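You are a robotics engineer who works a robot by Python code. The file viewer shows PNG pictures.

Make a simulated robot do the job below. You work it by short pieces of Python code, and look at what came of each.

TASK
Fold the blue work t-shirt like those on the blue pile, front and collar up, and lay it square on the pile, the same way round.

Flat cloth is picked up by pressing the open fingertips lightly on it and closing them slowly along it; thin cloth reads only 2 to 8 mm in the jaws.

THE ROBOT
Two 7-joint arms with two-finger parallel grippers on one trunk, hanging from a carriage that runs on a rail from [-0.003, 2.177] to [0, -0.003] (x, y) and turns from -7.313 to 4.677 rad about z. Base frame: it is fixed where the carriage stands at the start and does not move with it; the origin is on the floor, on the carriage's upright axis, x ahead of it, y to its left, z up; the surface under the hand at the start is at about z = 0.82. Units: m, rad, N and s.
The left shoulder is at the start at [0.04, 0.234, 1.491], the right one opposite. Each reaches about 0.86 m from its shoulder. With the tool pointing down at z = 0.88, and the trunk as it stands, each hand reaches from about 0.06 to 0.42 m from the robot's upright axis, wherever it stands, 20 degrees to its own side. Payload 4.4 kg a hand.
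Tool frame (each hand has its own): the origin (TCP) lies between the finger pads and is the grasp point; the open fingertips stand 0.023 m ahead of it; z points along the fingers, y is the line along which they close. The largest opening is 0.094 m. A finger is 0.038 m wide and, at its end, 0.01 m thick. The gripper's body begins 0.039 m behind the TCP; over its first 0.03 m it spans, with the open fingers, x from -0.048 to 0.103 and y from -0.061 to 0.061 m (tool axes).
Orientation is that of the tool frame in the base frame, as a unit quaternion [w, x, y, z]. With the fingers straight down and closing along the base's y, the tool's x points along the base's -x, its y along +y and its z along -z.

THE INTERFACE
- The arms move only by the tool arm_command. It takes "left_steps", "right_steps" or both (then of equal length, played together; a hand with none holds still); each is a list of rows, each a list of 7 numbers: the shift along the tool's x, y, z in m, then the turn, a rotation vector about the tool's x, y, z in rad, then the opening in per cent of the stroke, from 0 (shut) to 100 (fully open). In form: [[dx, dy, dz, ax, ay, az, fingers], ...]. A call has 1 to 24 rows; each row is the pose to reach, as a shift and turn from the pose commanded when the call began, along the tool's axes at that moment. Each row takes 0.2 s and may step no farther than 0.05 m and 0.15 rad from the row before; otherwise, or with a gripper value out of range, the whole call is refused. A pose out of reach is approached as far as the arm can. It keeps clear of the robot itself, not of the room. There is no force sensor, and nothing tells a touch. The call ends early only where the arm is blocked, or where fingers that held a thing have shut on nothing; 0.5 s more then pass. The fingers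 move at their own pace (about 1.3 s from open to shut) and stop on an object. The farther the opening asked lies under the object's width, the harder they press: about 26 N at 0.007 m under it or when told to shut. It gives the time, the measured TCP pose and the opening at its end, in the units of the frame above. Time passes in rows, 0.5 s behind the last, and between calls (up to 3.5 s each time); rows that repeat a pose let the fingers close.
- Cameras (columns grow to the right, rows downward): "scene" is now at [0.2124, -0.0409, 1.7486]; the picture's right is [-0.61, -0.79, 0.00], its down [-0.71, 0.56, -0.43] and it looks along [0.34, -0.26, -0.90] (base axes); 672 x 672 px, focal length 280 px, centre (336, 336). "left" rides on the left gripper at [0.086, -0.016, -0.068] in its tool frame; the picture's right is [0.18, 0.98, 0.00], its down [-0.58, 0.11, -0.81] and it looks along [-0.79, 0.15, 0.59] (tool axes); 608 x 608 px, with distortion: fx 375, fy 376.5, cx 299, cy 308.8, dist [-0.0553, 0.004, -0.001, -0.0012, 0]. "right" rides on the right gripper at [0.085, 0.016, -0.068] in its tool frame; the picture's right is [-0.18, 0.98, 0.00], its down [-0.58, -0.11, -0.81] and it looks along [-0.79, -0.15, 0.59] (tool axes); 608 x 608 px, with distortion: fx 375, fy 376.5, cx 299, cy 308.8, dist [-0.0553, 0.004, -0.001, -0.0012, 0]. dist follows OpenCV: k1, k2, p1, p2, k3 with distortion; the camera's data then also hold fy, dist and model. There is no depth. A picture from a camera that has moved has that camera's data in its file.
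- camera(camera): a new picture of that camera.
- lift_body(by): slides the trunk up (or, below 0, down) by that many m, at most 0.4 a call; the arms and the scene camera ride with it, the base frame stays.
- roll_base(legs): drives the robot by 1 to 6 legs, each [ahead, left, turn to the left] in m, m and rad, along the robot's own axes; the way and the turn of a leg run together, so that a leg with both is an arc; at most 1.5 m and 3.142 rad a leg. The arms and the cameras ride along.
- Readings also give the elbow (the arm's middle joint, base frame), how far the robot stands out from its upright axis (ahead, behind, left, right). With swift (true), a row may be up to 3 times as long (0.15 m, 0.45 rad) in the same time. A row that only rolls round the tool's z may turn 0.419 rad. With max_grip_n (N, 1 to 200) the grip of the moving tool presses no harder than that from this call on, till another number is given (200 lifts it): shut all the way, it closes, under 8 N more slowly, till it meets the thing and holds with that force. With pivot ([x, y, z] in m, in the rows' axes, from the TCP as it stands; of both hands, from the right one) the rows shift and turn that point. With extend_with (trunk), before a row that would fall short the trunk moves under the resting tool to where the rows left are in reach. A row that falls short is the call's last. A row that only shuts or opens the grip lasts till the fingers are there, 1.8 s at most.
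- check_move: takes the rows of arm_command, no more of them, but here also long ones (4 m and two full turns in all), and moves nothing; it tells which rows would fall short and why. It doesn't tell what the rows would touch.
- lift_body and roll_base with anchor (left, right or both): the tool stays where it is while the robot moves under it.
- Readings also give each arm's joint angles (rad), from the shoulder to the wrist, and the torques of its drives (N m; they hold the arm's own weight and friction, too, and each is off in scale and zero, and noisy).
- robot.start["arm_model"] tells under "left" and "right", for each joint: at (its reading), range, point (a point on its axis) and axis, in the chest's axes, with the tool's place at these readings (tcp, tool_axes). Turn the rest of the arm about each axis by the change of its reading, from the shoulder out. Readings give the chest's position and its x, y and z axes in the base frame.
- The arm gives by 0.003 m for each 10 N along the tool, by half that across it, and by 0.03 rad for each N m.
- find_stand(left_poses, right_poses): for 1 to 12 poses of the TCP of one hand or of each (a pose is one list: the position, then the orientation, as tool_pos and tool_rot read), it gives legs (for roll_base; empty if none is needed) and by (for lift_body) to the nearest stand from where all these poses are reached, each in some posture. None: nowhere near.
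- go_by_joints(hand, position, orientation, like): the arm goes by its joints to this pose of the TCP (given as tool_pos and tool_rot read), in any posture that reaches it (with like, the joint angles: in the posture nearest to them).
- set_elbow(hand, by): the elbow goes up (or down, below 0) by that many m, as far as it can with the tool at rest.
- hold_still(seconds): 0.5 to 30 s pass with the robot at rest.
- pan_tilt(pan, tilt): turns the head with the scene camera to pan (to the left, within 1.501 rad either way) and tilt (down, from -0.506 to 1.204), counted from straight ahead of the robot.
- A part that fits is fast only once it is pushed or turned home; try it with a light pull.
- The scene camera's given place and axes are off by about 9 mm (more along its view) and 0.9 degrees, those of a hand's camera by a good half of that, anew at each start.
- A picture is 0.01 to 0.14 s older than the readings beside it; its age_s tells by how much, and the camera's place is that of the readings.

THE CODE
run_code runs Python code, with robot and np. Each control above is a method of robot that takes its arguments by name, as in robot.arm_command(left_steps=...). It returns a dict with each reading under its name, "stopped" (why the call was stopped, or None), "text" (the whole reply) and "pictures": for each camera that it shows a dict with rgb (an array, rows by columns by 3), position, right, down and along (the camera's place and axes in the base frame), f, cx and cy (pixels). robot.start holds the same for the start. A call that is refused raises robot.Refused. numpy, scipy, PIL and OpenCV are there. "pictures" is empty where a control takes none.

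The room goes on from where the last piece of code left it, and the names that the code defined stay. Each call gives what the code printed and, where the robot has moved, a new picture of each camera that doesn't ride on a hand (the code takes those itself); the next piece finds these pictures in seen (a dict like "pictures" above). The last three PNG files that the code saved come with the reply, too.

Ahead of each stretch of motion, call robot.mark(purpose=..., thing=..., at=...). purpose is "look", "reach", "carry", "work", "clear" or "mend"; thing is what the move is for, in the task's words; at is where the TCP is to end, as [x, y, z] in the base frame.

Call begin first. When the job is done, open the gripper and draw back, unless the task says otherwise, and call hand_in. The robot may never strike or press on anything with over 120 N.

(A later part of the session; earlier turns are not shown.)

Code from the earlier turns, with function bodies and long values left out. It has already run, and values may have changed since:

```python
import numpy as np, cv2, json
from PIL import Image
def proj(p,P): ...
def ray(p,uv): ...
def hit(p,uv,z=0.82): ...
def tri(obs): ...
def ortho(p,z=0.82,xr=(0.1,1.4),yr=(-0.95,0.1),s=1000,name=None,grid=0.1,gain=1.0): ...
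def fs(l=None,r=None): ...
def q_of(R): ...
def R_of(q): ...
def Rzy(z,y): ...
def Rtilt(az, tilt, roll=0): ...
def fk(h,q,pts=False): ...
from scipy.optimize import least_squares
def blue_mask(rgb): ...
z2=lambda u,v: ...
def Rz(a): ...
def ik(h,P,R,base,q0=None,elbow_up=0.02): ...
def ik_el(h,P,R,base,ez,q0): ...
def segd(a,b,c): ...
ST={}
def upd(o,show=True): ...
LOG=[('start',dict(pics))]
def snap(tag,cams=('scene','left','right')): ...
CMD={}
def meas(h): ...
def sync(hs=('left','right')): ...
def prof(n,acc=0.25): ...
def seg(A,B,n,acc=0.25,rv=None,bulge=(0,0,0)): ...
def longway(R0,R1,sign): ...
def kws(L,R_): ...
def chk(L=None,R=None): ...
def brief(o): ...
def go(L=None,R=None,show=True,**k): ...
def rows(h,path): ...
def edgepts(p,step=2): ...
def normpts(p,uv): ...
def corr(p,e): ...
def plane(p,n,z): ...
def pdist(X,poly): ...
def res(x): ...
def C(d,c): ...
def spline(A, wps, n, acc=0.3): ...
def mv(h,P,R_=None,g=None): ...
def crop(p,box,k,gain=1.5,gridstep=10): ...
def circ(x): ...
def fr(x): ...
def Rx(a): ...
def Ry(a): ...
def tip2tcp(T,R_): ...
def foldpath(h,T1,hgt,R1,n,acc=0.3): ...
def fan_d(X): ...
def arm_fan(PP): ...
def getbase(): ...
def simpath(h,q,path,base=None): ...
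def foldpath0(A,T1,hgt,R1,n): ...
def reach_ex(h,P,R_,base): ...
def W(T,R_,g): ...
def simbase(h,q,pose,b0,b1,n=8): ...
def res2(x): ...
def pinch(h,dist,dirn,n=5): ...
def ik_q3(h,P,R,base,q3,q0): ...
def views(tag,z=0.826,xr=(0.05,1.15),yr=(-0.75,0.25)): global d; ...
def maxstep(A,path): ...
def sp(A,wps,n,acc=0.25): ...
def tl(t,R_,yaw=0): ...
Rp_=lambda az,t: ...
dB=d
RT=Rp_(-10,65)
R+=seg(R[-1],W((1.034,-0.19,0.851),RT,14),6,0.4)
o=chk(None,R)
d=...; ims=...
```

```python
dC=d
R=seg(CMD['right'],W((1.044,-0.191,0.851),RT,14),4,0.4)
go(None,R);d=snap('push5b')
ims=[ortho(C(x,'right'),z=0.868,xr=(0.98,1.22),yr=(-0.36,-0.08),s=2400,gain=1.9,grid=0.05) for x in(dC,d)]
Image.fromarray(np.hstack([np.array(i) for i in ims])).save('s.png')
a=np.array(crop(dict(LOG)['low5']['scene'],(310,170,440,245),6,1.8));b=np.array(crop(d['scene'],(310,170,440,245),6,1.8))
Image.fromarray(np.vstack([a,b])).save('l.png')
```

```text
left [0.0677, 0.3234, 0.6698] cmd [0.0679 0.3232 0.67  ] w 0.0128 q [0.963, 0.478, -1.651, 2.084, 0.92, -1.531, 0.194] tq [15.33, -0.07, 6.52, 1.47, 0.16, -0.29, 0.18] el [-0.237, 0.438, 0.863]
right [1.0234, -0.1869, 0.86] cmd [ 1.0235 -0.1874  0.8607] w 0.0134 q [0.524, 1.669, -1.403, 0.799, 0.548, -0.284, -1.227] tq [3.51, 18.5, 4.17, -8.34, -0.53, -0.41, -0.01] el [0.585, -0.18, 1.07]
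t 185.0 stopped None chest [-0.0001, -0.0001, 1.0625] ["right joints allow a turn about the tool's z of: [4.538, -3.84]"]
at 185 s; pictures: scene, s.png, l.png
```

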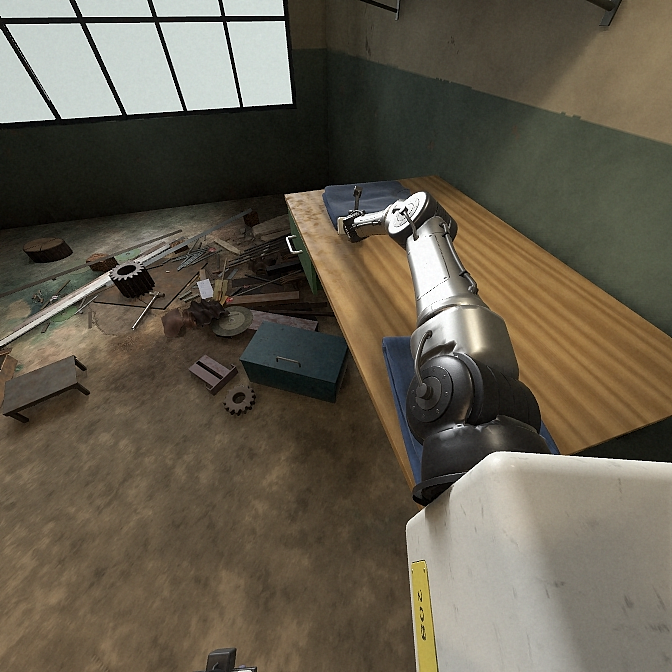

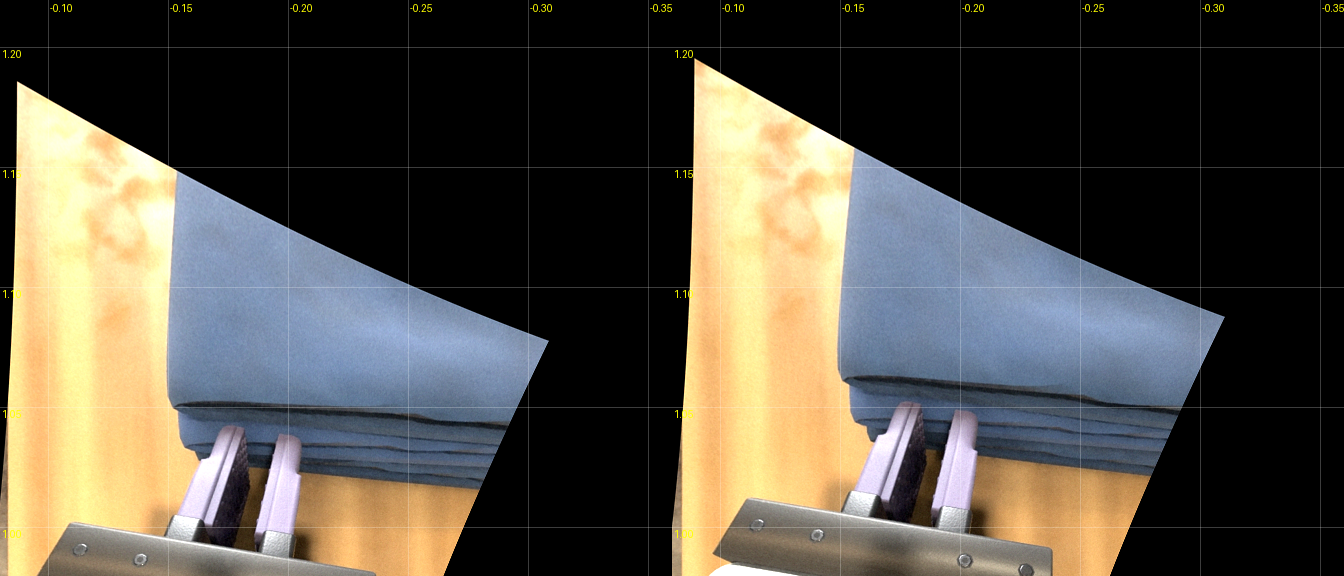

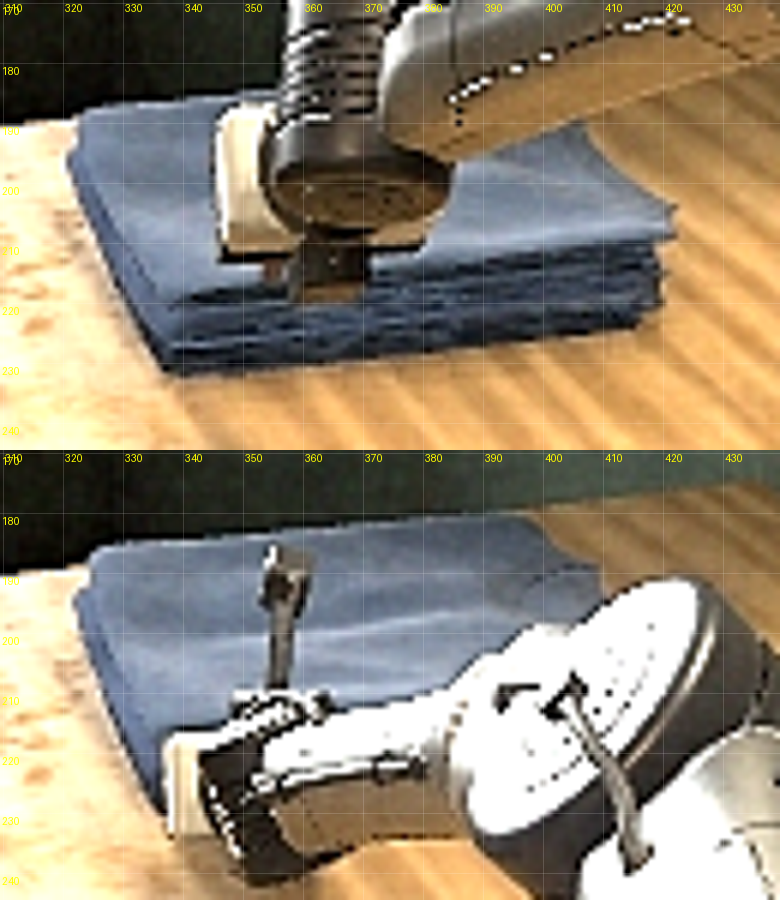

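```python
RT2=Rp_(-9,73)
R=sp(CMD['right'],[W((1.028,-0.188,0.858),Rp_(-10,67),14),W((1.03,-0.185,0.90),RT2,14),W((1.075,-0.181,0.908),RT2,14),W((1.083,-0.181,0.893),RT2,14)],9)
R+=seg(R[-1],W((1.082,-0.181,0.876),RT2,14),4,0.4)
print(reach_ex('right',R[-1][0],R[-1][1],getbase()))
o=chk(None,R)
if 'short' not in o['text']:
    robot.mark(purpose="reach",thing="blue pile (to draw it into reach)",at=[1.06,-0.178,0.90])
    o=go(None,R);dB=snap('touch6')
    if o['stopped'] is None:
        robot.mark(purpose="carry",thing="blue pile (draw it into reach)",at=[1.04,-0.176,0.90])
        go(None,seg(CMD['right'],mv('right',CMD['right'][0]+[-0.018,0.002,0]),5,0.3))
    d=snap('drag6')
    ims=[ortho(C(x,'right'),z=0.868,xr=(0.98,1.22),yr=(-0.36,-0.08),s=2400,gain=1.9,grid=0.05) for x in(dB,d)]
    Image.fromarray(np.hstack([np.array(i) for i in ims])).save('s.png')
```

```text
0.6955791295382618
CHECK every row is in reach
left [0.0731, 0.3224, 0.6692] cmd [0.0679 0.3232 0.67  ] w 0.0128 q [0.963, 0.476, -1.653, 2.082, 0.918, -1.529, 0.194] tq [15.66, -0.7, 6.16, 1.75, 0.25, -0.34, 0.26] el [-0.238, 0.437, 0.863]
right [1.0676, -0.183, 0.8983] cmd [ 1.0603 -0.1776  0.8827] w 0.0134 q [0.559, 1.508, -1.206, 0.457, 0.37, -0.208, -1.306] tq [-1.17, 1.95, 0.06, 4.5, 0.74, 1.46, -0.04] el [0.594, -0.145, 1.024]
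t 188.0 stopped None chest [0.004, -0.0009, 1.0627] ["right joints allow a turn about the tool's z of: [6.283, -1.745]"]
left [0.0727, 0.3225, 0.6697] cmd [0.0679 0.3232 0.67  ] w 0.0128 q [0.963, 0.478, -1.653, 2.084, 0.92, -1.531, 0.194] tq [15.89, -0.28, 6.09, 2.32, 0.1, -0.32, 0.21] el [-0.238, 0.438, 0.863]
right [1.049, -0.1793, 0.8983] cmd [ 1.0423 -0.1756  0.8827] w 0.0134 q [0.456, 1.63, -1.262, 0.717, 0.183, -0.332, -0.953] tq [-1.18, 5.1, -0.48, 4.7, 0.86, 2.89, -0.05] el [0.588, -0.1711, 1.06]
t 189.4 stopped None chest [0.0037, -0.0008, 1.0625] ["right joints allow a turn about the tool's z of: [4.014, -2.094]"]
at 189 s; pictures: scene, s.png
```

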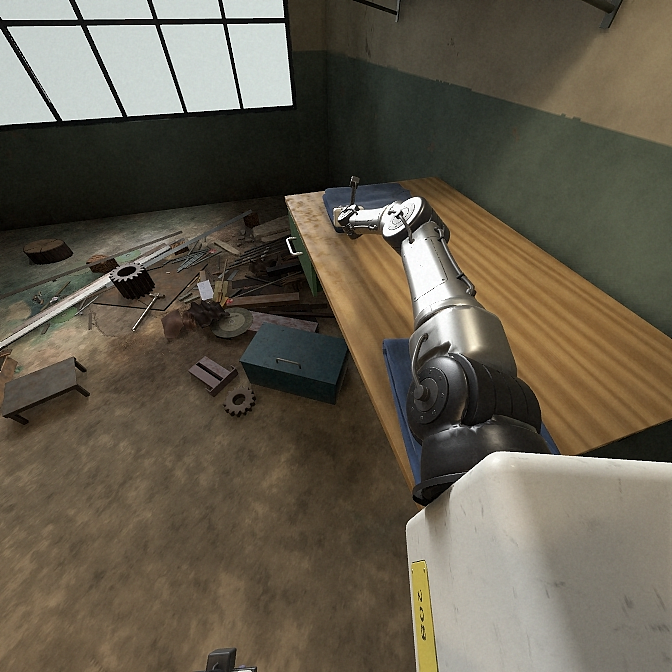

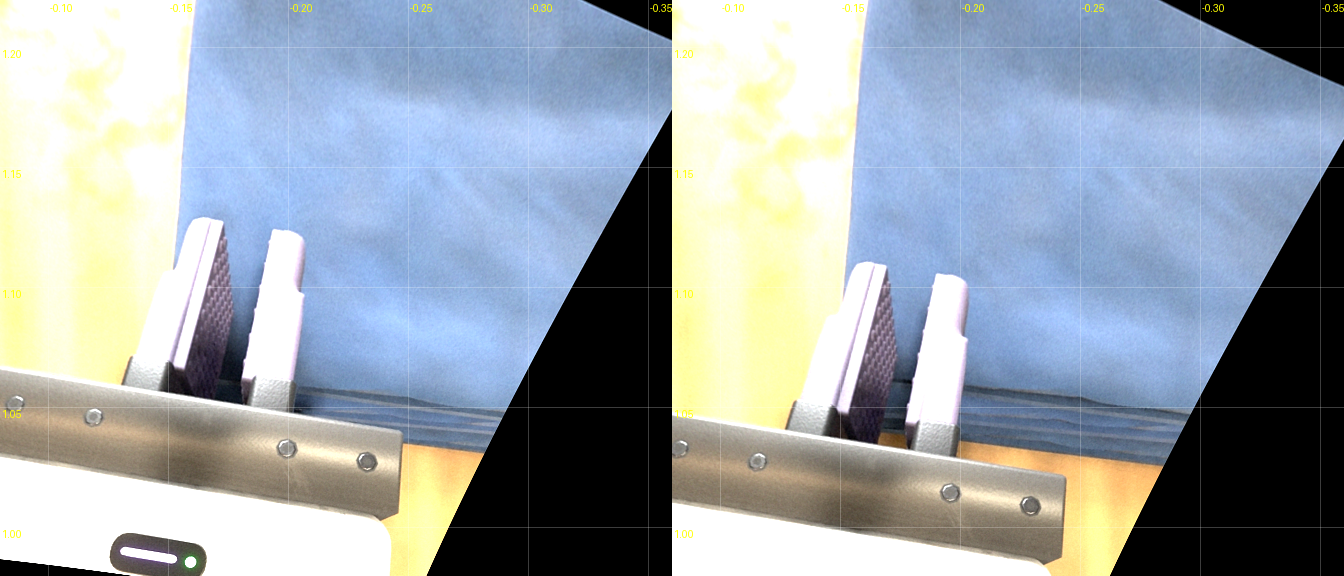

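```python
def Rroll(az,t,roll): return Rp_(az,t)@Rz(np.radians(roll))
BODY=np.array([[x,y,z] for x in(-0.048,0.103) for y in(-0.061,0.061) for z in(-0.039,-0.069)])
def wedge(Acont,R_,g,sgn=1):
    # TCP such that the pad corner (tip, low side) of the finger on tool side sgn*y is at Acont
    return np.array(Acont)-R_@np.array([-0.0172,sgn*g/2,0.023])
for t,roll in ((68,-30),(68,30),(65,-30),(70,-28)):
    R_=Rroll(-10,t,roll)
    for g in (0.058,0.042):
        P=wedge((1.086,-0.187,0.876),R_,g)
        Bc=P+R_@np.array([-0.0172,-g/2,0.023])
        print(t,roll,g,'tcp',np.round(P,3),'B',np.round(Bc,3),'body min z',round((P+BODY@R_.T)[:,2].min(),3),'reach',round(reach_ex('right',P-[0,0,0.008],R_,getbase()),3))
ortho(C(d,'right'),z=0.872,xr=(0.98,1.22),yr=(-0.36,-0.08),s=3500,gain=1.5,grid=0.02,name='s.png')
```

```text
68 -30 0.058 tcp [ 1.071 -0.15   0.885] B [ 1.084 -0.136  0.849] body min z 0.833 reach 0.706
68 -30 0.042 tcp [ 1.071 -0.157  0.889] B [ 1.085 -0.15   0.857] body min z 0.836 reach 0.706
68 30 0.058 tcp [ 1.079 -0.169  0.912] B [ 1.105 -0.139  0.903] body min z 0.86 reach 0.711
68 30 0.042 tcp [ 1.076 -0.176  0.908] B [ 1.1   -0.153  0.895] body min z 0.856 reach 0.71
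65 -30 0.058 tcp [ 1.071 -0.15   0.886] B [ 1.083 -0.135  0.85 ] body min z 0.837 reach 0.708
65 -30 0.042 tcp [ 1.072 -0.157  0.89 ] B [ 1.084 -0.15   0.857] body min z 0.841 reach 0.709
70 -28 0.058 tcp [ 1.071 -0.15   0.885] B [ 1.086 -0.135  0.85 ] body min z 0.832 reach 0.705
70 -28 0.042 tcp [ 1.071 -0.157  0.889] B [ 1.086 -0.149  0.857] body min z 0.835 reach 0.705
at 189 s; pictures: s.png
```

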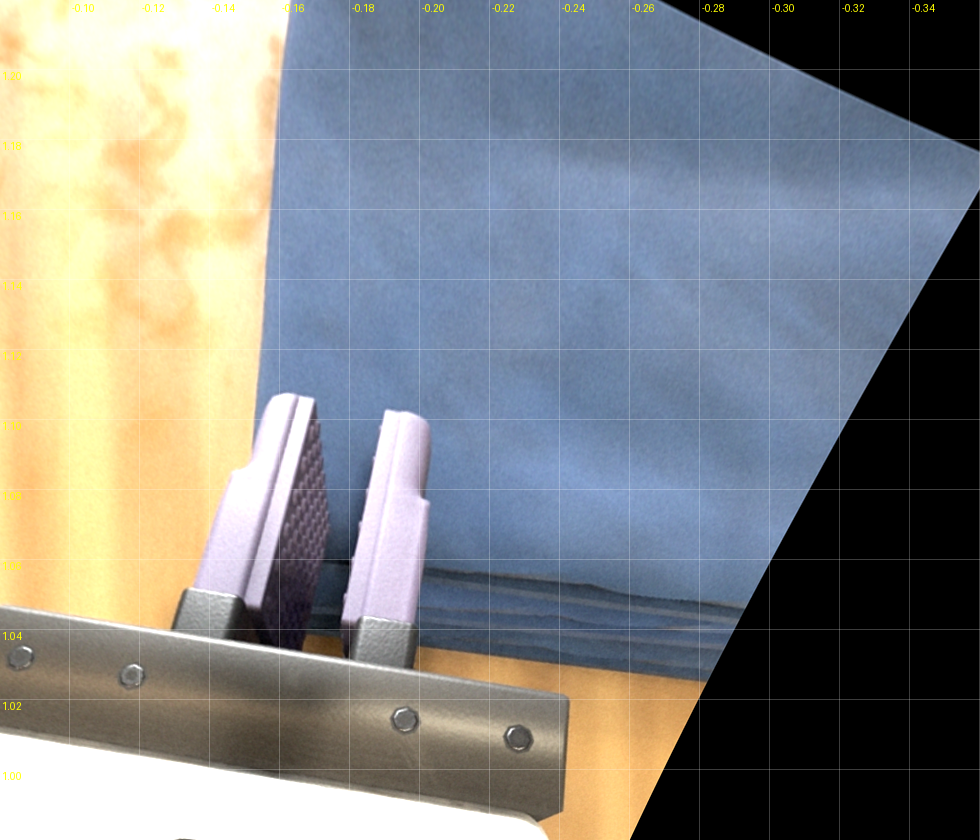

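```python
RW=Rroll(-10,70,-28);Ac=np.array([1.079,-0.187,0.876])
def wp(dz,g,R_=None,A=None):
    R_=RW if R_ is None else R_;A=Ac if A is None else A
    return (wedge(A+[0,0,dz],R_,g),R_,g/0.094*100)
R=sp(CMD['right'],[mv('right',CMD['right'][0]+[0.002,0,0.028],None,25),wp(0.022,0.060,None,Ac+[-0.003,0.003,0]),wp(0.004,0.060)],10)
R+=seg(R[-1],wp(-0.011,0.060),3,0.4)
print([round(reach_ex('right',r[0],r[1],getbase()),3) for r in R])
o=chk(None,R)
if 'short' not in o['text']:
    robot.mark(purpose="reach",thing="blue pile (pinch its left edge)",at=[float(x) for x in np.round(R[-1][0],3)])
    o=go(None,R);dB=snap('wedge0')
    if o['stopped'] is None:
        R=[wp(-0.011,g) for g in (0.055,0.050,0.045,0.041)]
        R+=[(R[-1][0],RW,0)]*3
        o=go(None,R,max_grip_n=18)
    d=snap('wedge1')
    Image.fromarray(np.hstack([dB['right']['rgb'],d['right']['rgb']])).save('l.png')
```

```text
[np.float64(0.677), np.float64(0.675), np.float64(0.676), np.float64(0.678), np.float64(0.68), np.float64(0.683), np.float64(0.686), np.float64(0.689), np.float64(0.694), np.float64(0.696), np.float64(0.696), np.float64(0.698), np.float64(0.698)]
CHECK every row is in reach
left [0.0715, 0.3226, 0.6696] cmd [0.0679 0.3232 0.67  ] w 0.0128 q [0.963, 0.478, -1.653, 2.084, 0.92, -1.529, 0.194] tq [16.24, 0.02, 6.09, 1.98, 0.16, -0.24, 0.27] el [-0.237, 0.438, 0.863]
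right [1.0689, -0.1521, 0.8829] cmd [ 1.0641 -0.1493  0.8739] w 0.0608 q [0.548, 1.426, -0.904, 0.403, 0.604, -0.284, -2.332] tq [3.42, 7.81, 2.32, 1.02, 1.46, -0.44, 0.79] el [0.596, -0.125, 1.005]
t 193.0 stopped None chest [0.0027, -0.0007, 1.0625] ["right joints allow a turn about the tool's z of: [6.283, -0.698]"]
left [0.0714, 0.324, 0.6701] cmd [0.0679 0.3232 0.67  ] w 0.0128 q [0.963, 0.478, -1.651, 2.084, 0.92, -1.531, 0.194] tq [16.03, -0.63, 6.12, 2.0, 0.12, -0.26, 0.24] el [-0.238, 0.438, 0.863]
right [1.0698, -0.157, 0.8864] cmd [ 1.0641 -0.1578  0.8781] w 0.0218 q [0.555, 1.426, -0.906, 0.379, 0.661, -0.262, -2.388] tq [1.06, 9.95, 1.11, -3.0, 1.16, -2.34, 0.76] el [0.596, -0.125, 1.006]
t 199.3 stopped None chest [0.0027, 0.0004, 1.0625] ["right joints allow a turn about the tool's z of: [6.283, -0.698]"]
at 199 s; pictures: scene, l.png
```

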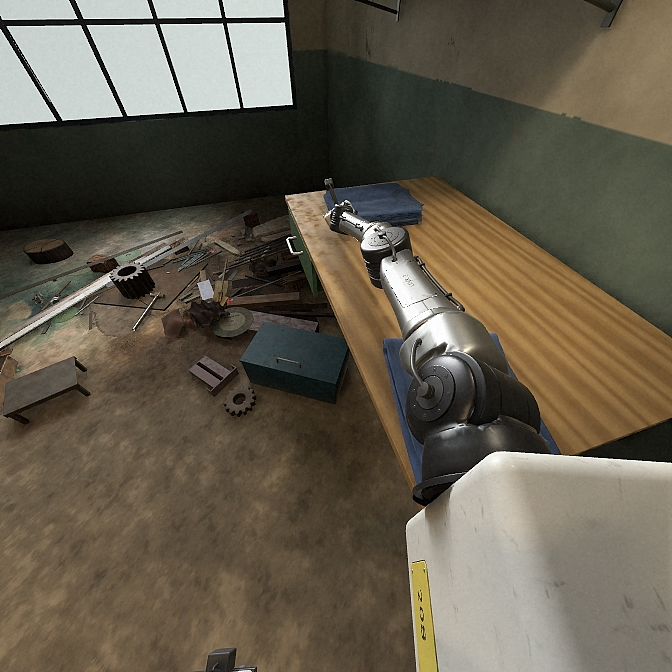

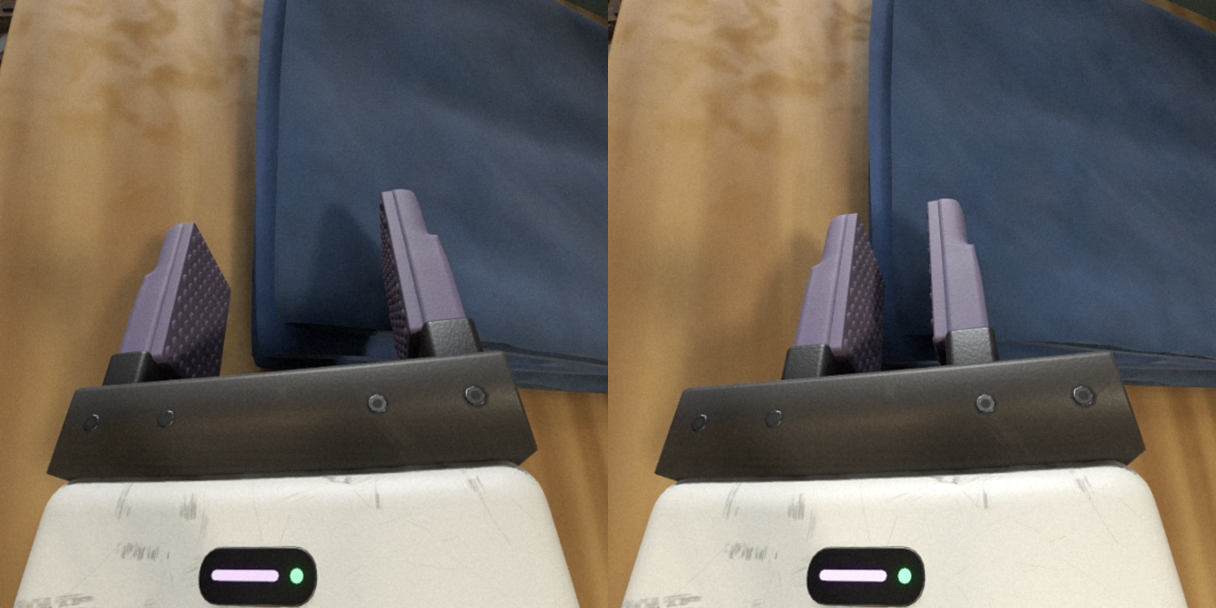

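```python
dB=d
robot.mark(purpose="carry",thing="blue pile (draw it into reach)",at=[0.72,-0.10,0.885])
R=seg(CMD['right'],mv('right',CMD['right'][0]+[-0.04,0.005,-0.002]),7,0.3)
o=go(None,R);d=snap('pull1')
ims=[ortho(C(x,'right'),z=0.868,xr=(0.95,1.22),yr=(-0.36,-0.08),s=2200,gain=1.6,grid=0.05) for x in(dB,d)]
Image.fromarray(np.hstack([np.array(i) for i in ims])).save('s.png')
Image.fromarray(np.hstack([dB['right']['rgb'],d['right']['rgb']])).save('l.png')
```

```text
left [0.0679, 0.3231, 0.6702] cmd [0.0679 0.3232 0.67  ] w 0.0128 q [0.965, 0.476, -1.651, 2.084, 0.922, -1.531, 0.195] tq [15.74, -0.38, 5.91, 1.68, 0.12, -0.19, 0.21] el [-0.237, 0.438, 0.863]
right [1.0244, -0.1523, 0.8746] cmd [ 1.0241 -0.1528  0.8761] w 0.0 q [0.237, 1.682, -1.096, 0.885, 0.325, -0.415, -1.492] tq [4.68, 21.19, 4.63, -7.78, -0.65, -0.91, -0.03] el [0.587, -0.172, 1.079]
t 201.3 stopped None chest [-0.0002, -0.0004, 1.0624] ["right joints allow a turn about the tool's z of: [4.712, -2.967]"]
at 201 s; pictures: scene, s.png, l.png
```

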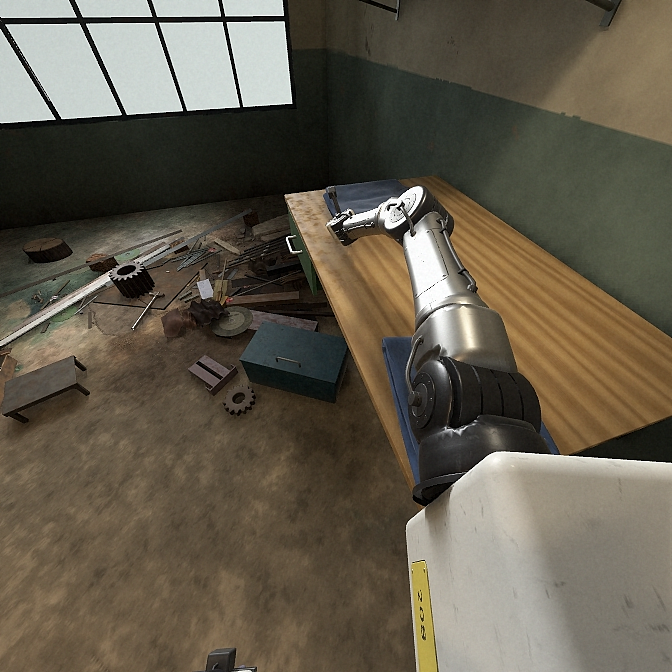

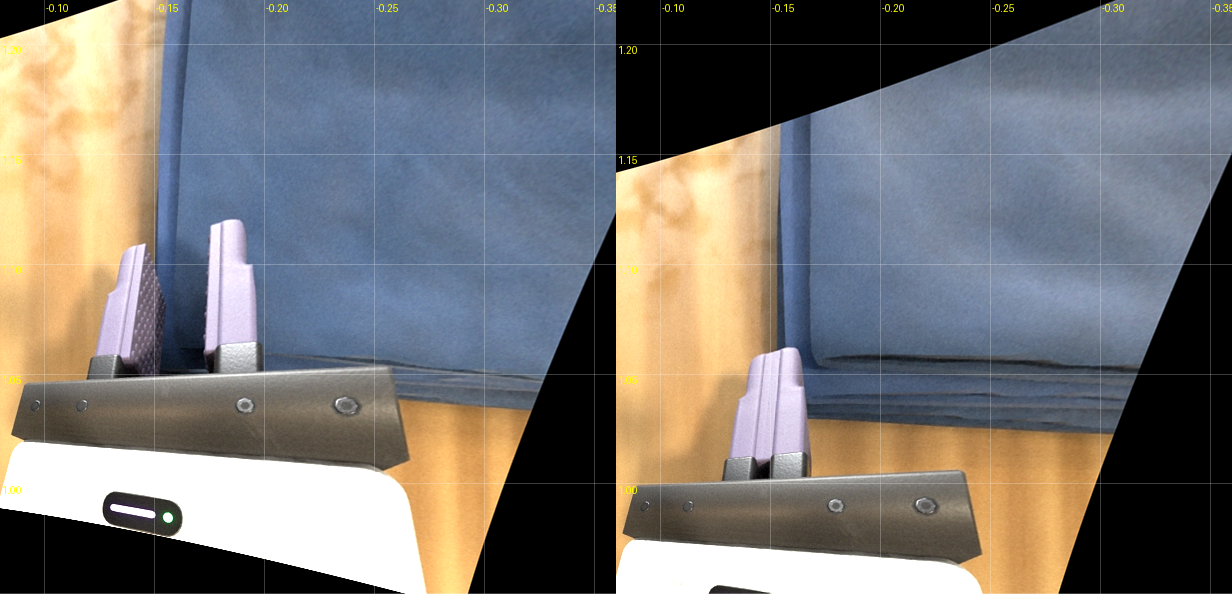

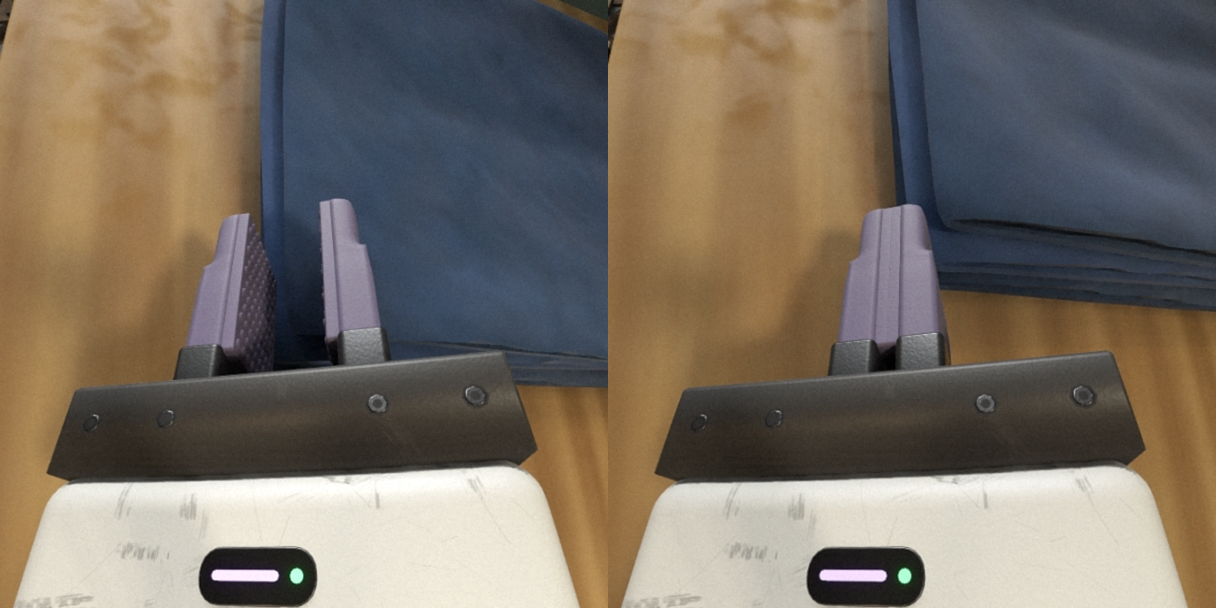

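```python
B_=Rz(getbase()[1])
for nm,q_,P_,g in [('touch5',[0.513,1.553,-1.094,0.494,1.138,-0.267,-2.108],[1.0592,-0.1855,0.9013],0.0134),('touch6',[0.559,1.508,-1.206,0.457,0.37,-0.208,-1.306],[1.0676,-0.183,0.8983],0.0134),
                   ('w0',[0.548,1.426,-0.904,0.403,0.604,-0.284,-2.332],[1.0689,-0.1521,0.8829],0.0608),('w1',[0.555,1.426,-0.906,0.379,0.661,-0.262,-2.388],[1.0698,-0.157,0.8864],0.0218)]:
    T,Rt=fk('right',q_);Rw=B_@Rt
    print(nm,'z',np.round(Rw[:,2],3),'y',np.round(Rw[:,1],3),'A',np.round(P_+Rw@[-0.0172,g/2,0.023],4),'B',np.round(P_+Rw@[-0.0172,-g/2,0.023],4))
LG=dict(LOG)
ims=[ortho(C(LG[t],'right'),z=0.862,xr=(1.0,1.16),yr=(-0.26,-0.11),s=3000,gain=1.7,grid=0.02) for t in('push5b','wedge0','wedge1','pull1')]
Image.fromarray(np.hstack([np.array(i) for i in ims])).save('s.png')
crop(LG['wedge1']['right'],(180,150,420,390),4,2.0,20).save('l.png')
```

```text
touch5 z [ 0.898 -0.155 -0.412] y [-0.171 -0.985 -0.001] A [ 1.0717 -0.1944  0.8761] B [ 1.074  -0.1812  0.8762]
touch6 z [ 0.951 -0.158 -0.267] y [-0.164 -0.986  0.001] A [ 1.0838 -0.1925  0.8756] B [ 1.086  -0.1793  0.8756]
w0 z [ 0.93  -0.175 -0.324] y [-0.003 -0.884  0.468] A [ 1.0839 -0.1904  0.8755] B [ 1.084  -0.1367  0.8471]
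w1 z [ 0.931 -0.17  -0.324] y [-0.002 -0.888  0.46 ] A [ 1.0849 -0.1779  0.8697] B [ 1.0849 -0.1586  0.8597]
at 201 s; pictures: s.png, l.png
```

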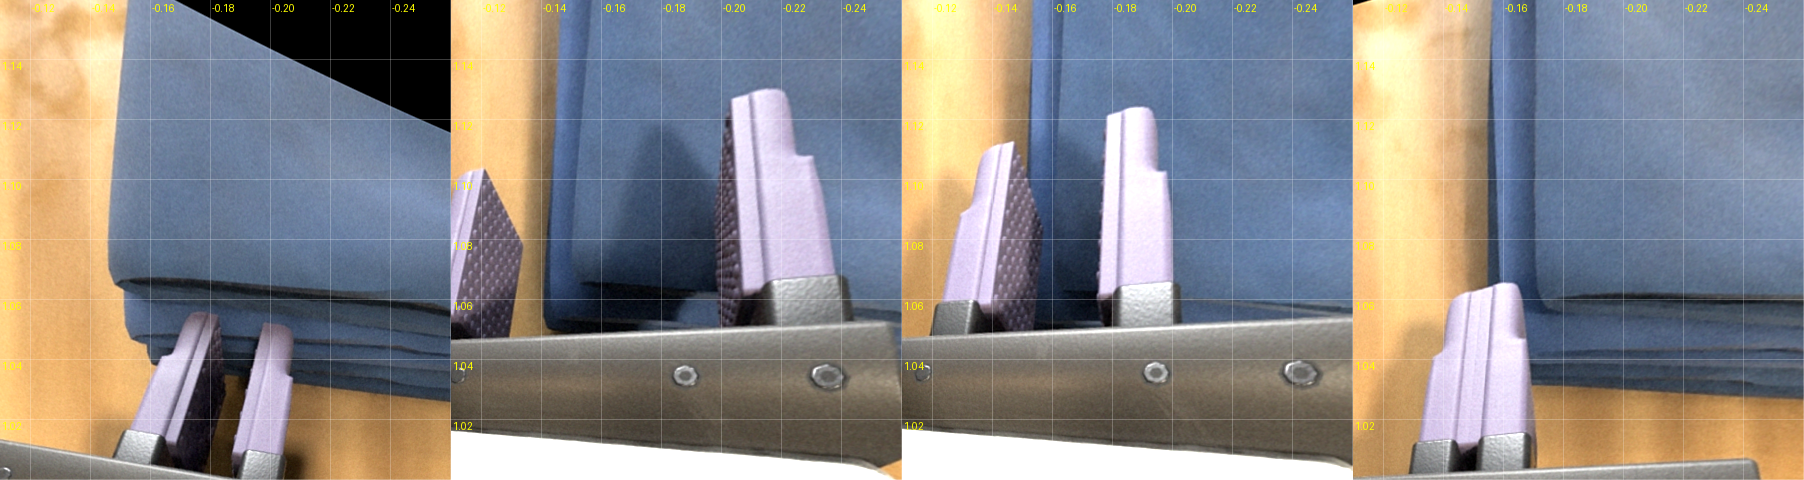

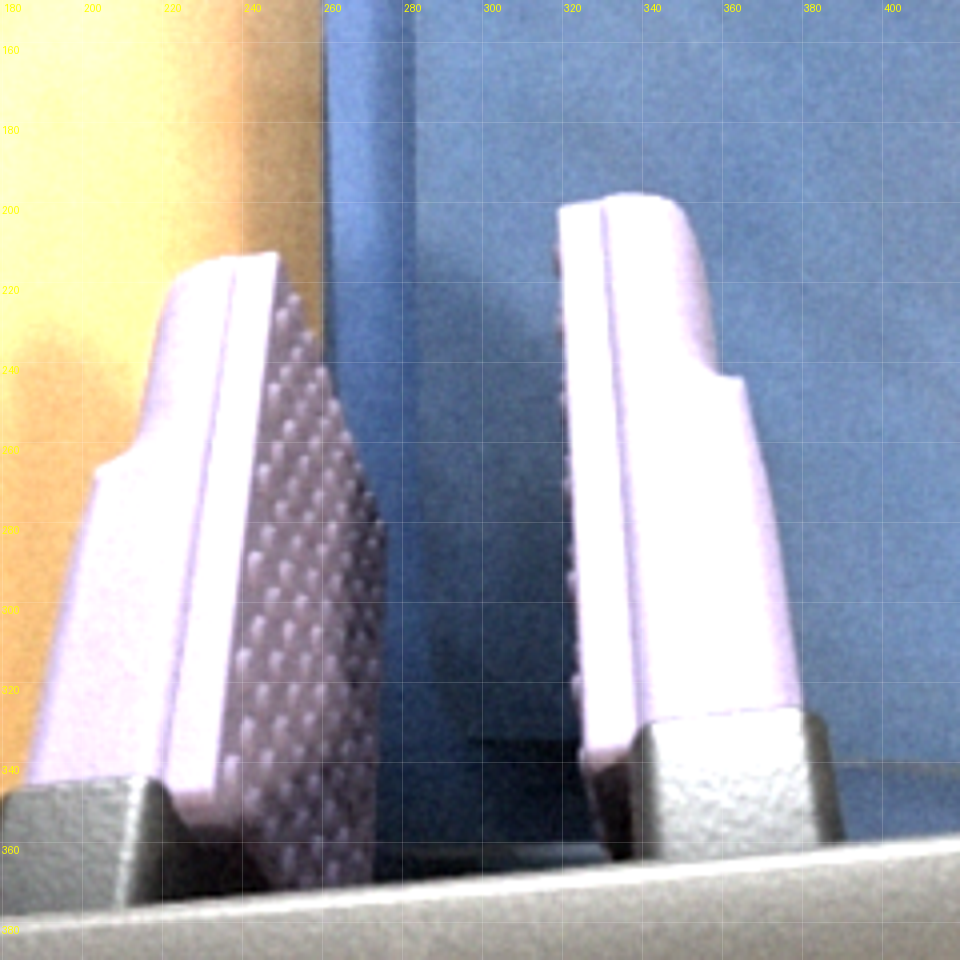

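```python
RW=Rroll(-10,70,-27);Ac=np.array([1.073,-0.220,0.876])
R=sp(CMD['right'],[mv('right',CMD['right'][0]+[-0.004,-0.004,0.028],None,35),wp(0.02,0.078,None,Ac+[-0.012,0.004,0]),wp(0.004,0.078)],9)
R+=seg(R[-1],wp(-0.018,0.078),4,0.4)
print([round(float(reach_ex('right',r[0],r[1],getbase())),3) for r in R],(wedge(Ac,RW,0.078)+BODY@RW.T)[:,2].min())
def fing(show=True):
    P_,Rw=meas('right');g=ST['right_grip_width'];ax=np.array(ST['chest axes'])
    print('A',np.round(P_+Rw@[-0.0172,g/2,0.023],4),'B',np.round(P_+Rw@[-0.0172,-g/2,0.023],4),'g',g,'mast tilt',ax[2])
o=chk(None,R)
if 'short' not in o['text']:
    robot.mark(purpose="mend",thing="blue pile (pinch its left edge again)",at=[float(x) for x in np.round(R[-1][0],3)])
    o=go(None,R,max_grip_n=200);dB=snap('wedge2');fing()
    if o['stopped'] is None:
        R=[wp(-0.018,g) for g in (0.073,0.068,0.063,0.058,0.054)]
        o=go(None,R);fing()
    d=snap('wedge3')
    Image.fromarray(np.hstack([dB['right']['rgb'],d['right']['rgb']])).save('l.png')
```

```text
[0.658, 0.654, 0.651, 0.653, 0.664, 0.678, 0.686, 0.692, 0.694, 0.694, 0.696, 0.697, 0.698] 0.8287561111547367
CHECK every row is in reach
left [0.0729, 0.322, 0.6693] cmd [0.0679 0.3232 0.67  ] w 0.0128 q [0.963, 0.476, -1.653, 2.082, 0.92, -1.529, 0.194] tq [16.24, -0.52, 6.62, 2.79, 0.2, -0.43, 0.32] el [-0.237, 0.437, 0.862]
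right [1.0653, -0.1794, 0.8779] cmd [ 1.0583 -0.1742  0.8636] w 0.0803 q [0.387, 1.452, -0.881, 0.41, 0.571, -0.232, -2.164] tq [2.24, 4.14, 1.4, 3.5, 2.04, 0.25, 1.57] el [0.594, -0.138, 1.007]
t 204.5 stopped None chest [0.0037, -0.0012, 1.0625] ["right joints allow a turn about the tool's z of: [6.283, -0.873]"]
A [ 1.08   -0.2264  0.8751] B [ 1.0812 -0.1553  0.8378] g 0.0803 mast tilt [-3.1e-03  7.0e-04  1.0e+00]
left [0.0728, 0.3252, 0.6702] cmd [0.0679 0.3232 0.67  ] w 0.0128 q [0.963, 0.478, -1.653, 2.084, 0.92, -1.531, 0.194] tq [15.98, -0.6, 6.12, 2.16, 0.12, -0.3, 0.13] el [-0.238, 0.438, 0.863]
right [1.0662, -0.184, 0.881] cmd [ 1.0583 -0.185   0.8687] w 0.0618 q [0.403, 1.45, -0.901, 0.377, 0.646, -0.199, -2.262] tq [0.55, 5.97, 1.05, -4.68, 2.52, -3.06, 2.3] el [0.594, -0.137, 1.006]
t 205.9 stopped None chest [0.0037, 0.0012, 1.0624] ["right joints allow a turn about the tool's z of: [6.283, -0.873]"]
A [ 1.0817 -0.2227  0.8747] B [ 1.0816 -0.1686  0.8449] g 0.0618 mast tilt [-0.0031 -0.0012  1.    ]
at 206 s; pictures: scene, l.png
```

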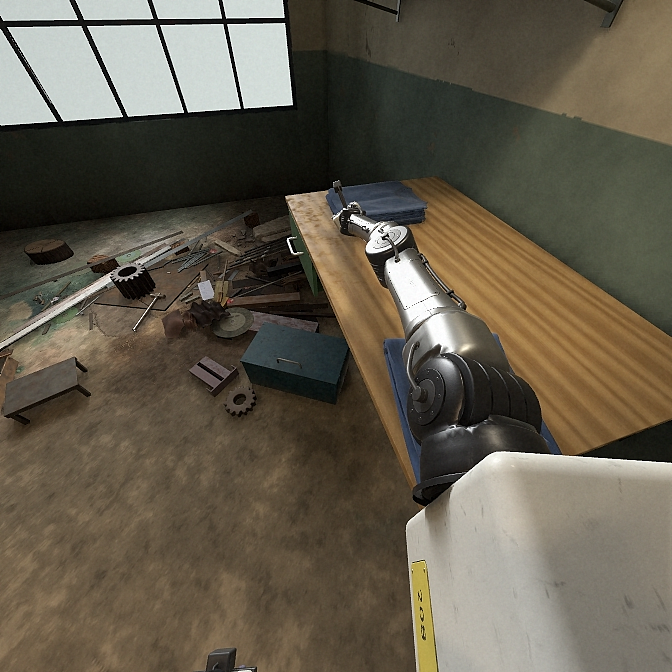

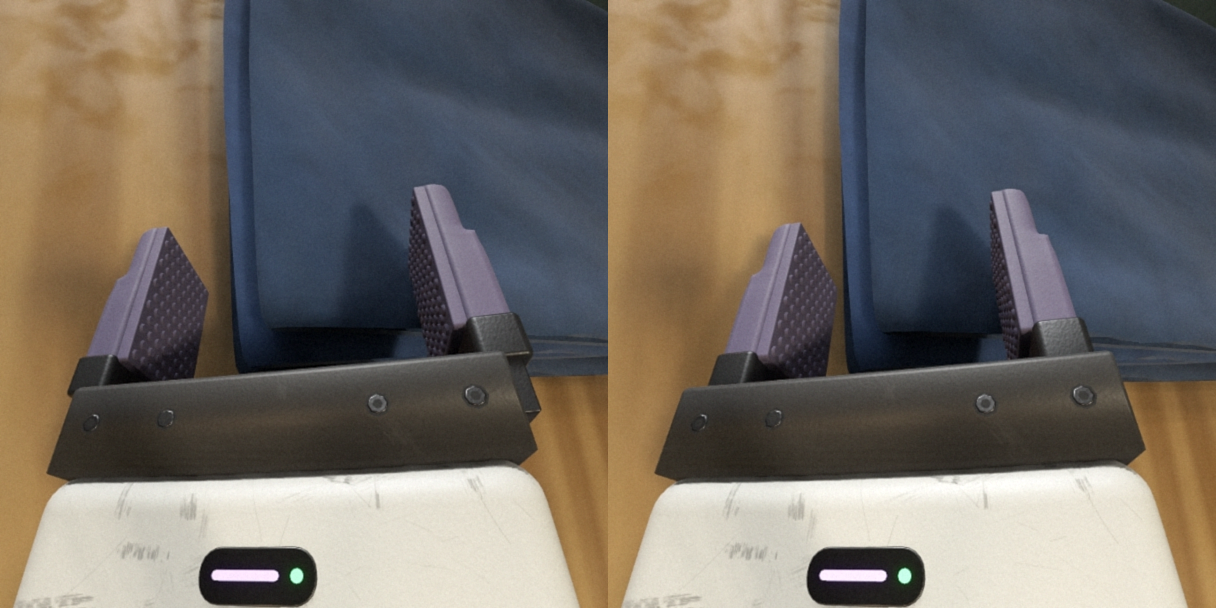

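```python
dB=d;print(ST['chest axes'])
robot.mark(purpose="carry",thing="blue pile (draw it into reach)",at=[0.80,-0.20,0.88])
R=seg(CMD['right'],mv('right',CMD['right'][0]+[-0.025,-0.001,0]),6,0.3)
o=go(None,R);fing();print(ST['chest axes']);d=snap('pull2')
ims=[ortho(C(x,'right'),z=0.868,xr=(0.95,1.22),yr=(-0.36,-0.08),s=2200,gain=1.6,grid=0.05) for x in(dB,d)]
Image.fromarray(np.hstack([np.array(i) for i in ims])).save('s.png')
Image.fromarray(np.hstack([dB['right']['rgb'],d['right']['rgb']])).save('l.png')
```

```text
[[0.3585, 0.9335, 0.0023], [-0.9335, 0.3585, -0.0024], [-0.0031, -0.0012, 1.0]]
left [0.0731, 0.3221, 0.6698] cmd [0.0679 0.3232 0.67  ] w 0.0128 q [0.965, 0.478, -1.651, 2.084, 0.92, -1.531, 0.194] tq [15.22, -0.47, 6.27, 2.05, 0.05, -0.28, 0.3] el [-0.237, 0.438, 0.863]
right [1.0417, -0.1887, 0.8841] cmd [ 1.0333 -0.186   0.8687] w 0.0557 q [0.086, 1.656, -1.033, 0.742, 0.265, -0.312, -1.382] tq [0.81, 7.37, 1.02, 4.63, 1.55, 3.04, 1.04] el [0.589, -0.167, 1.069]
t 207.7 stopped None chest [0.0039, -0.0011, 1.0624] ["right joints allow a turn about the tool's z of: [4.538, -2.967]"]
A [ 1.0568 -0.2247  0.8752] B [ 1.0574 -0.175   0.8499] g 0.0557 mast tilt [-3.2e-03  7.0e-04  1.0e+00]
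[[0.3586, 0.9335, 0.0005], [-0.9335, 0.3586, -0.0032], [-0.0032, 0.0007, 1.0]]
at 208 s; pictures: scene, s.png, l.png
```

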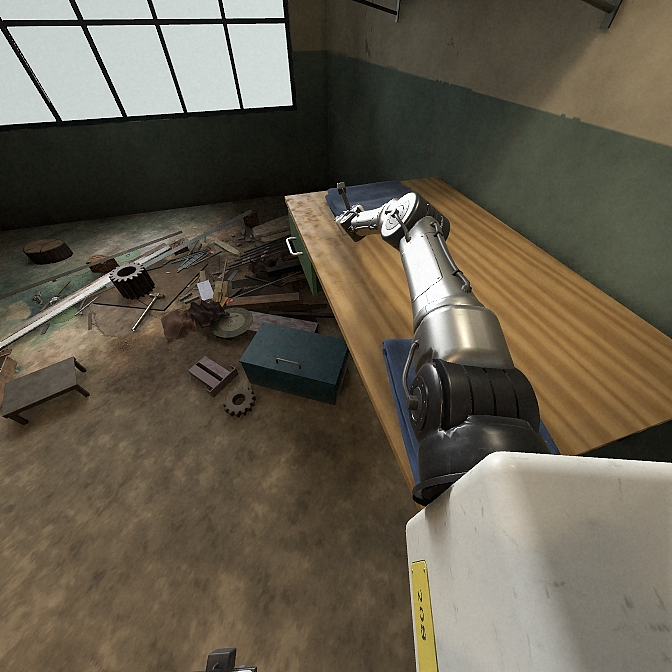

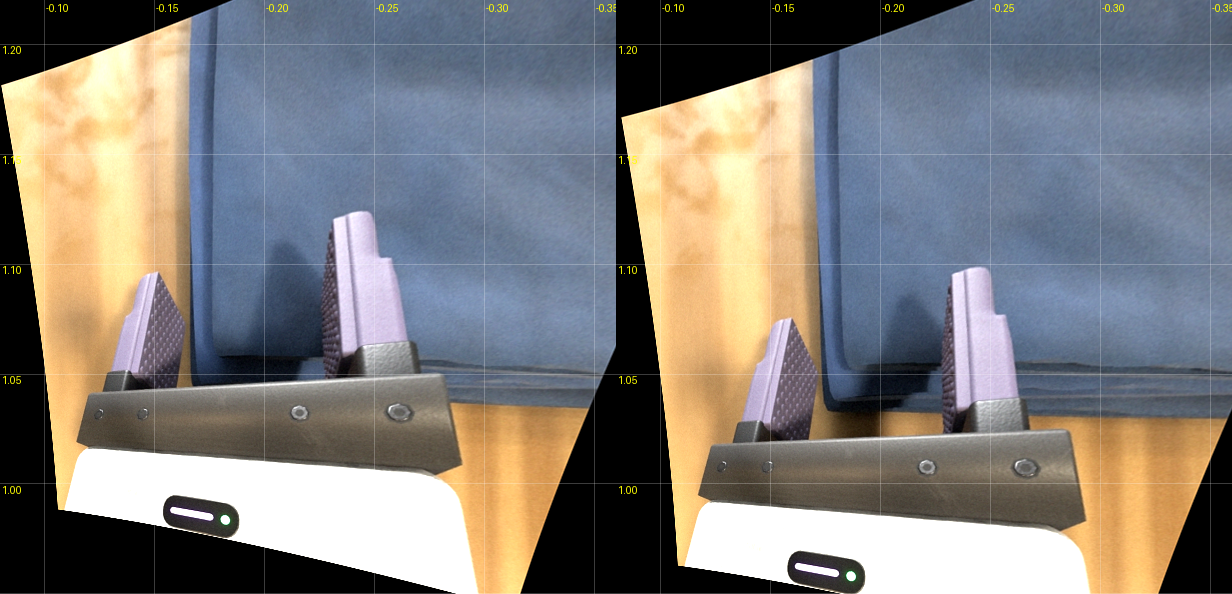

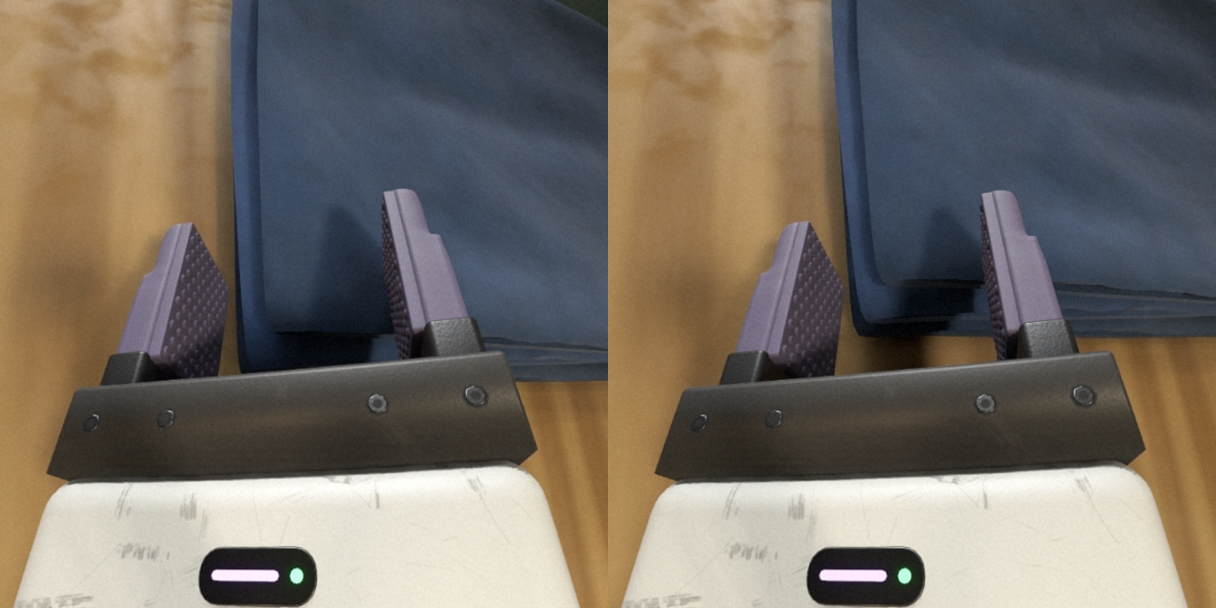

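```python
FREE=[([0.424,1.241,-0.744,1.915,1.183,-1.405,0.56],[13.8,11.08,7.8,4.2,-0.12,0.03,-0.04]),([1.061,0.129,-1.059,0.937,0.913,-1.585,-0.112],[31.14,-0.97,5.63,7.67,-0.15,0.02,-0.01]),
([1.567,0.154,-1.044,1.014,1.267,-2.012,0.01],[31.69,-0.16,6.85,3.93,-0.21,0.08,-0.05]),([1.356,0.222,-1.663,1.925,1.326,-1.517,-2.18],[24.42,-0.19,8.84,2.82,-0.07,0.04,0.01]),
([1.815,-0.33,-2.135,2.135,1.421,-0.906,-1.496],[17.52,2.51,6.81,1.05,-0.15,-0.04,-0.09]),([1.806,0.117,-2.046,1.742,1.752,-1.101,-2.772],[27.57,0.39,8.46,-2.87,-0.13,0.02,0.01]),
([1.901,0.185,-2.201,2.114,1.581,-0.927,-2.121],[23.97,1.15,7.09,-1.18,-0.08,-0.12,-0.1]),([1.838,-0.23,-2.025,1.925,1.66,-1.005,-2.224],[21.37,2.59,7.41,-1.04,-0.2,0.01,-0.05]),
([1.892,-0.024,-2.082,1.569,1.939,-1.082,-2.716],[26.5,1.67,7.5,-4.16,-0.06,-0.07,-0.05]),([1.925,-0.361,-2.559,1.391,2.388,-0.675,-2.896],[26.39,3.59,3.6,-6.65,-0.15,0.15,-0.09]),
([1.763,-0.339,-1.218,0.785,1.29,-1.583,-2.581],[28.5,1.85,6.15,1.7,-0.42,0.55,-0.06]),([2.695,0.873,-2.562,1.906,1.813,-1.223,-1.981],[17.94,-8.67,7.64,-6.5,-0.57,0.3,-0.07]),
([1.58,0.284,-2.07,0.85,1.922,-1.21,-1.23],[33.46,-0.43,5.76,-3.68,-0.29,0.17,-0.11]),([1.314,0.616,-2.119,1.714,1.199,-0.934,-0.414],[24.72,1.18,6.37,3.3,-0.25,-0.02,-0.02]),
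([1.154,0.887,-2.136,2.175,0.759,-1.073,-0.108],[16.53,3.08,5.92,6.51,-0.06,-0.12,0.0]),([1.288,0.094,-2.133,0.855,0.613,-0.654,-1.461],[32.21,-1.01,5.91,-2.54,-0.74,-0.2,0.0]),
([1.148,1.829,-2.485,1.801,-0.112,-0.899,-0.346],[-2.99,6.76,2.75,-1.4,-0.49,-0.97,-0.08]),([0.852,1.501,-2.189,1.018,0.113,-0.354,-0.38],[5.1,13.12,2.16,-7.47,-0.15,-1.21,-0.15]),
([0.553,2.157,-1.314,1.468,1.164,-0.506,-1.738],[0.4,15.4,6.26,-7.23,-0.69,0.32,-0.02]),([0.508,1.649,-1.112,0.637,1.136,-0.326,-2.056],[4.12,18.99,4.47,-6.14,-0.6,0.73,0.0]),
([0.237,1.682,-1.096,0.885,0.325,-0.415,-1.492],[4.68,21.19,4.63,-7.78,-0.65,-0.91,-0.03])]
def Jp(q,P,upto):
    T,Rt,PP,A=fk('right',q,True);J=np.cross(A,P-PP);J[upto:]=0;return J
def greg(q):
    T,Rt,PP,A=fk('right',q,True)
    pts=[(PP[2],3),(PP[3],3),(PP[4],4),(PP[5],5),(T,7),(T+0.1*Rt[:,0],7)]
    return np.stack([Jp(q,P,u)[:,2]*9.81 for P,u in pts],1)
Y=np.array([t for q,t in FREE]);G=np.array([greg(q) for q,t in FREE]);sig=np.array([1,1,0.5,0.5,0.12,0.12,0.06])
def gm(x,G): return (G@x[:6])*(1+x[6:13])+x[13:20]
s=least_squares(lambda x:np.r_[((gm(x,G)-Y)/sig).ravel(),x[6:13]/0.05,x[13:20]/sig],np.r_[np.ones(6)*0.5,np.zeros(14)]);GX=s.x
print(np.round(GX,2),np.round((gm(GX,G)-Y).std(0),2))
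SG=np.maximum((gm(GX,G)-Y).std(0),0.05)
def force(q,tq,off=(-0.0172,0,0.023),hd=None,mom=False):
    T,Rt,PP,A=fk('right',q,True);J=Jp(q,T+Rt@np.array(off),7)
    r=-(np.array(tq)-gm(GX,greg(q)))/(1+GX[6:13]);w=1/SG.copy();w[6]*=0.05;w[4]*=0.3
    F=np.linalg.lstsq(J*w[:,None],r*w,rcond=None)[0];Cv=np.linalg.inv((J*w[:,None]).T@(J*w[:,None]));B=Rz(getbase()[1] if hd is None else hd)
    return np.round(B@F,1),np.round(np.sqrt(np.diag(B@Cv@B.T)),1)
for nm,q_,t_ in [('touch5',[0.513,1.553,-1.094,0.494,1.138,-0.267,-2.108],[1.47,9.91,1.37,-0.24,0.26,-1.03,-0.09]),('drag5',[0.452,1.705,-1.251,0.798,0.723,-0.302,-1.459],[1.22,11.27,1.96,-0.38,0.4,0.22,-0.12]),
 ('push5',[0.55,1.707,-1.442,0.888,0.459,-0.325,-1.122],[2.65,17.89,4.08,-8.72,-0.49,-0.67,0.03]),('push5b',[0.524,1.669,-1.403,0.799,0.548,-0.284,-1.227],[3.51,18.5,4.17,-8.34,-0.53,-0.41,-0.01]),
 ('touch6',[0.559,1.508,-1.206,0.457,0.37,-0.208,-1.306],[-1.17,1.95,0.06,4.5,0.74,1.46,-0.04]),('drag6',[0.456,1.63,-1.262,0.717,0.183,-0.332,-0.953],[-1.18,5.1,-0.48,4.7,0.86,2.89,-0.05]),
 ('w0',[0.548,1.426,-0.904,0.403,0.604,-0.284,-2.332],[3.42,7.81,2.32,1.02,1.46,-0.44,0.79]),('w1',[0.555,1.426,-0.906,0.379,0.661,-0.262,-2.388],[1.06,9.95,1.11,-3.0,1.16,-2.34,0.76]),
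 ('w2',[0.387,1.452,-0.881,0.41,0.571,-0.232,-2.164],[2.24,4.14,1.4,3.5,2.04,0.25,1.57]),('w3',[0.403,1.45,-0.901,0.377,0.646,-0.199,-2.262],[0.55,5.97,1.05,-4.68,2.52,-3.06,2.3]),('pull2',[0.086,1.656,-1.033,0.742,0.265,-0.312,-1.382],[0.81,7.37,1.02,4.63,1.55,3.04,1.04])]:
    print(nm,*force(q_,t_))
LG=dict(LOG)
ims=[ortho(C(LG[t],'right'),z=0.866,xr=(1.02,1.2),yr=(-0.32,-0.13),s=2200,gain=1.7,grid=0.02) for t in('pull1','wedge2','wedge3','pull2')]
Image.fromarray(np.hstack([np.array(i) for i in ims])).save('s.png')
```

```text
[ 1.618e+01 -2.940e+00  1.730e+00  1.460e+00  9.700e-01  1.000e-02
  9.000e-02 -2.600e-01 -7.000e-02  1.300e-01 -1.000e-02  2.000e-02
  0.000e+00  9.500e-01 -3.700e-01  9.000e-02  2.600e-01 -1.200e-01
  2.000e-02 -5.000e-02] [0.62 0.61 0.4  0.38 0.07 0.09 0.04]
touch5 [ 7.  -1.6 17.5] [3.9 1.  1.6]
drag5 [ 7.5 -1.7 15.2] [3.6 0.6 1.4]
push5 [-11.    2.1   6.3] [3.4 0.6 1.5]
push5b [-9.2  0.9  4.8] [3.9 0.6 1.6]
touch6 [-3.6 -1.9 32.9] [8.9 1.2 2.3]
drag6 [ 8.9 -5.  26.3] [5.  0.8 1.5]
w0 [14.7 -4.3 17. ] [4.8 1.1 1.8]
w1 [21.8  3.2 17.5] [5.1 1.2 1.9]
w2 [13.5 -6.  24.6] [5.9 1.3 2. ]
w3 [17.7  9.  27. ] [6.6 1.5 2.2]
pull2 [ 8.8 -7.1 23.9] [4.8 0.8 1.6]
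at 208 s; pictures: s.png
```

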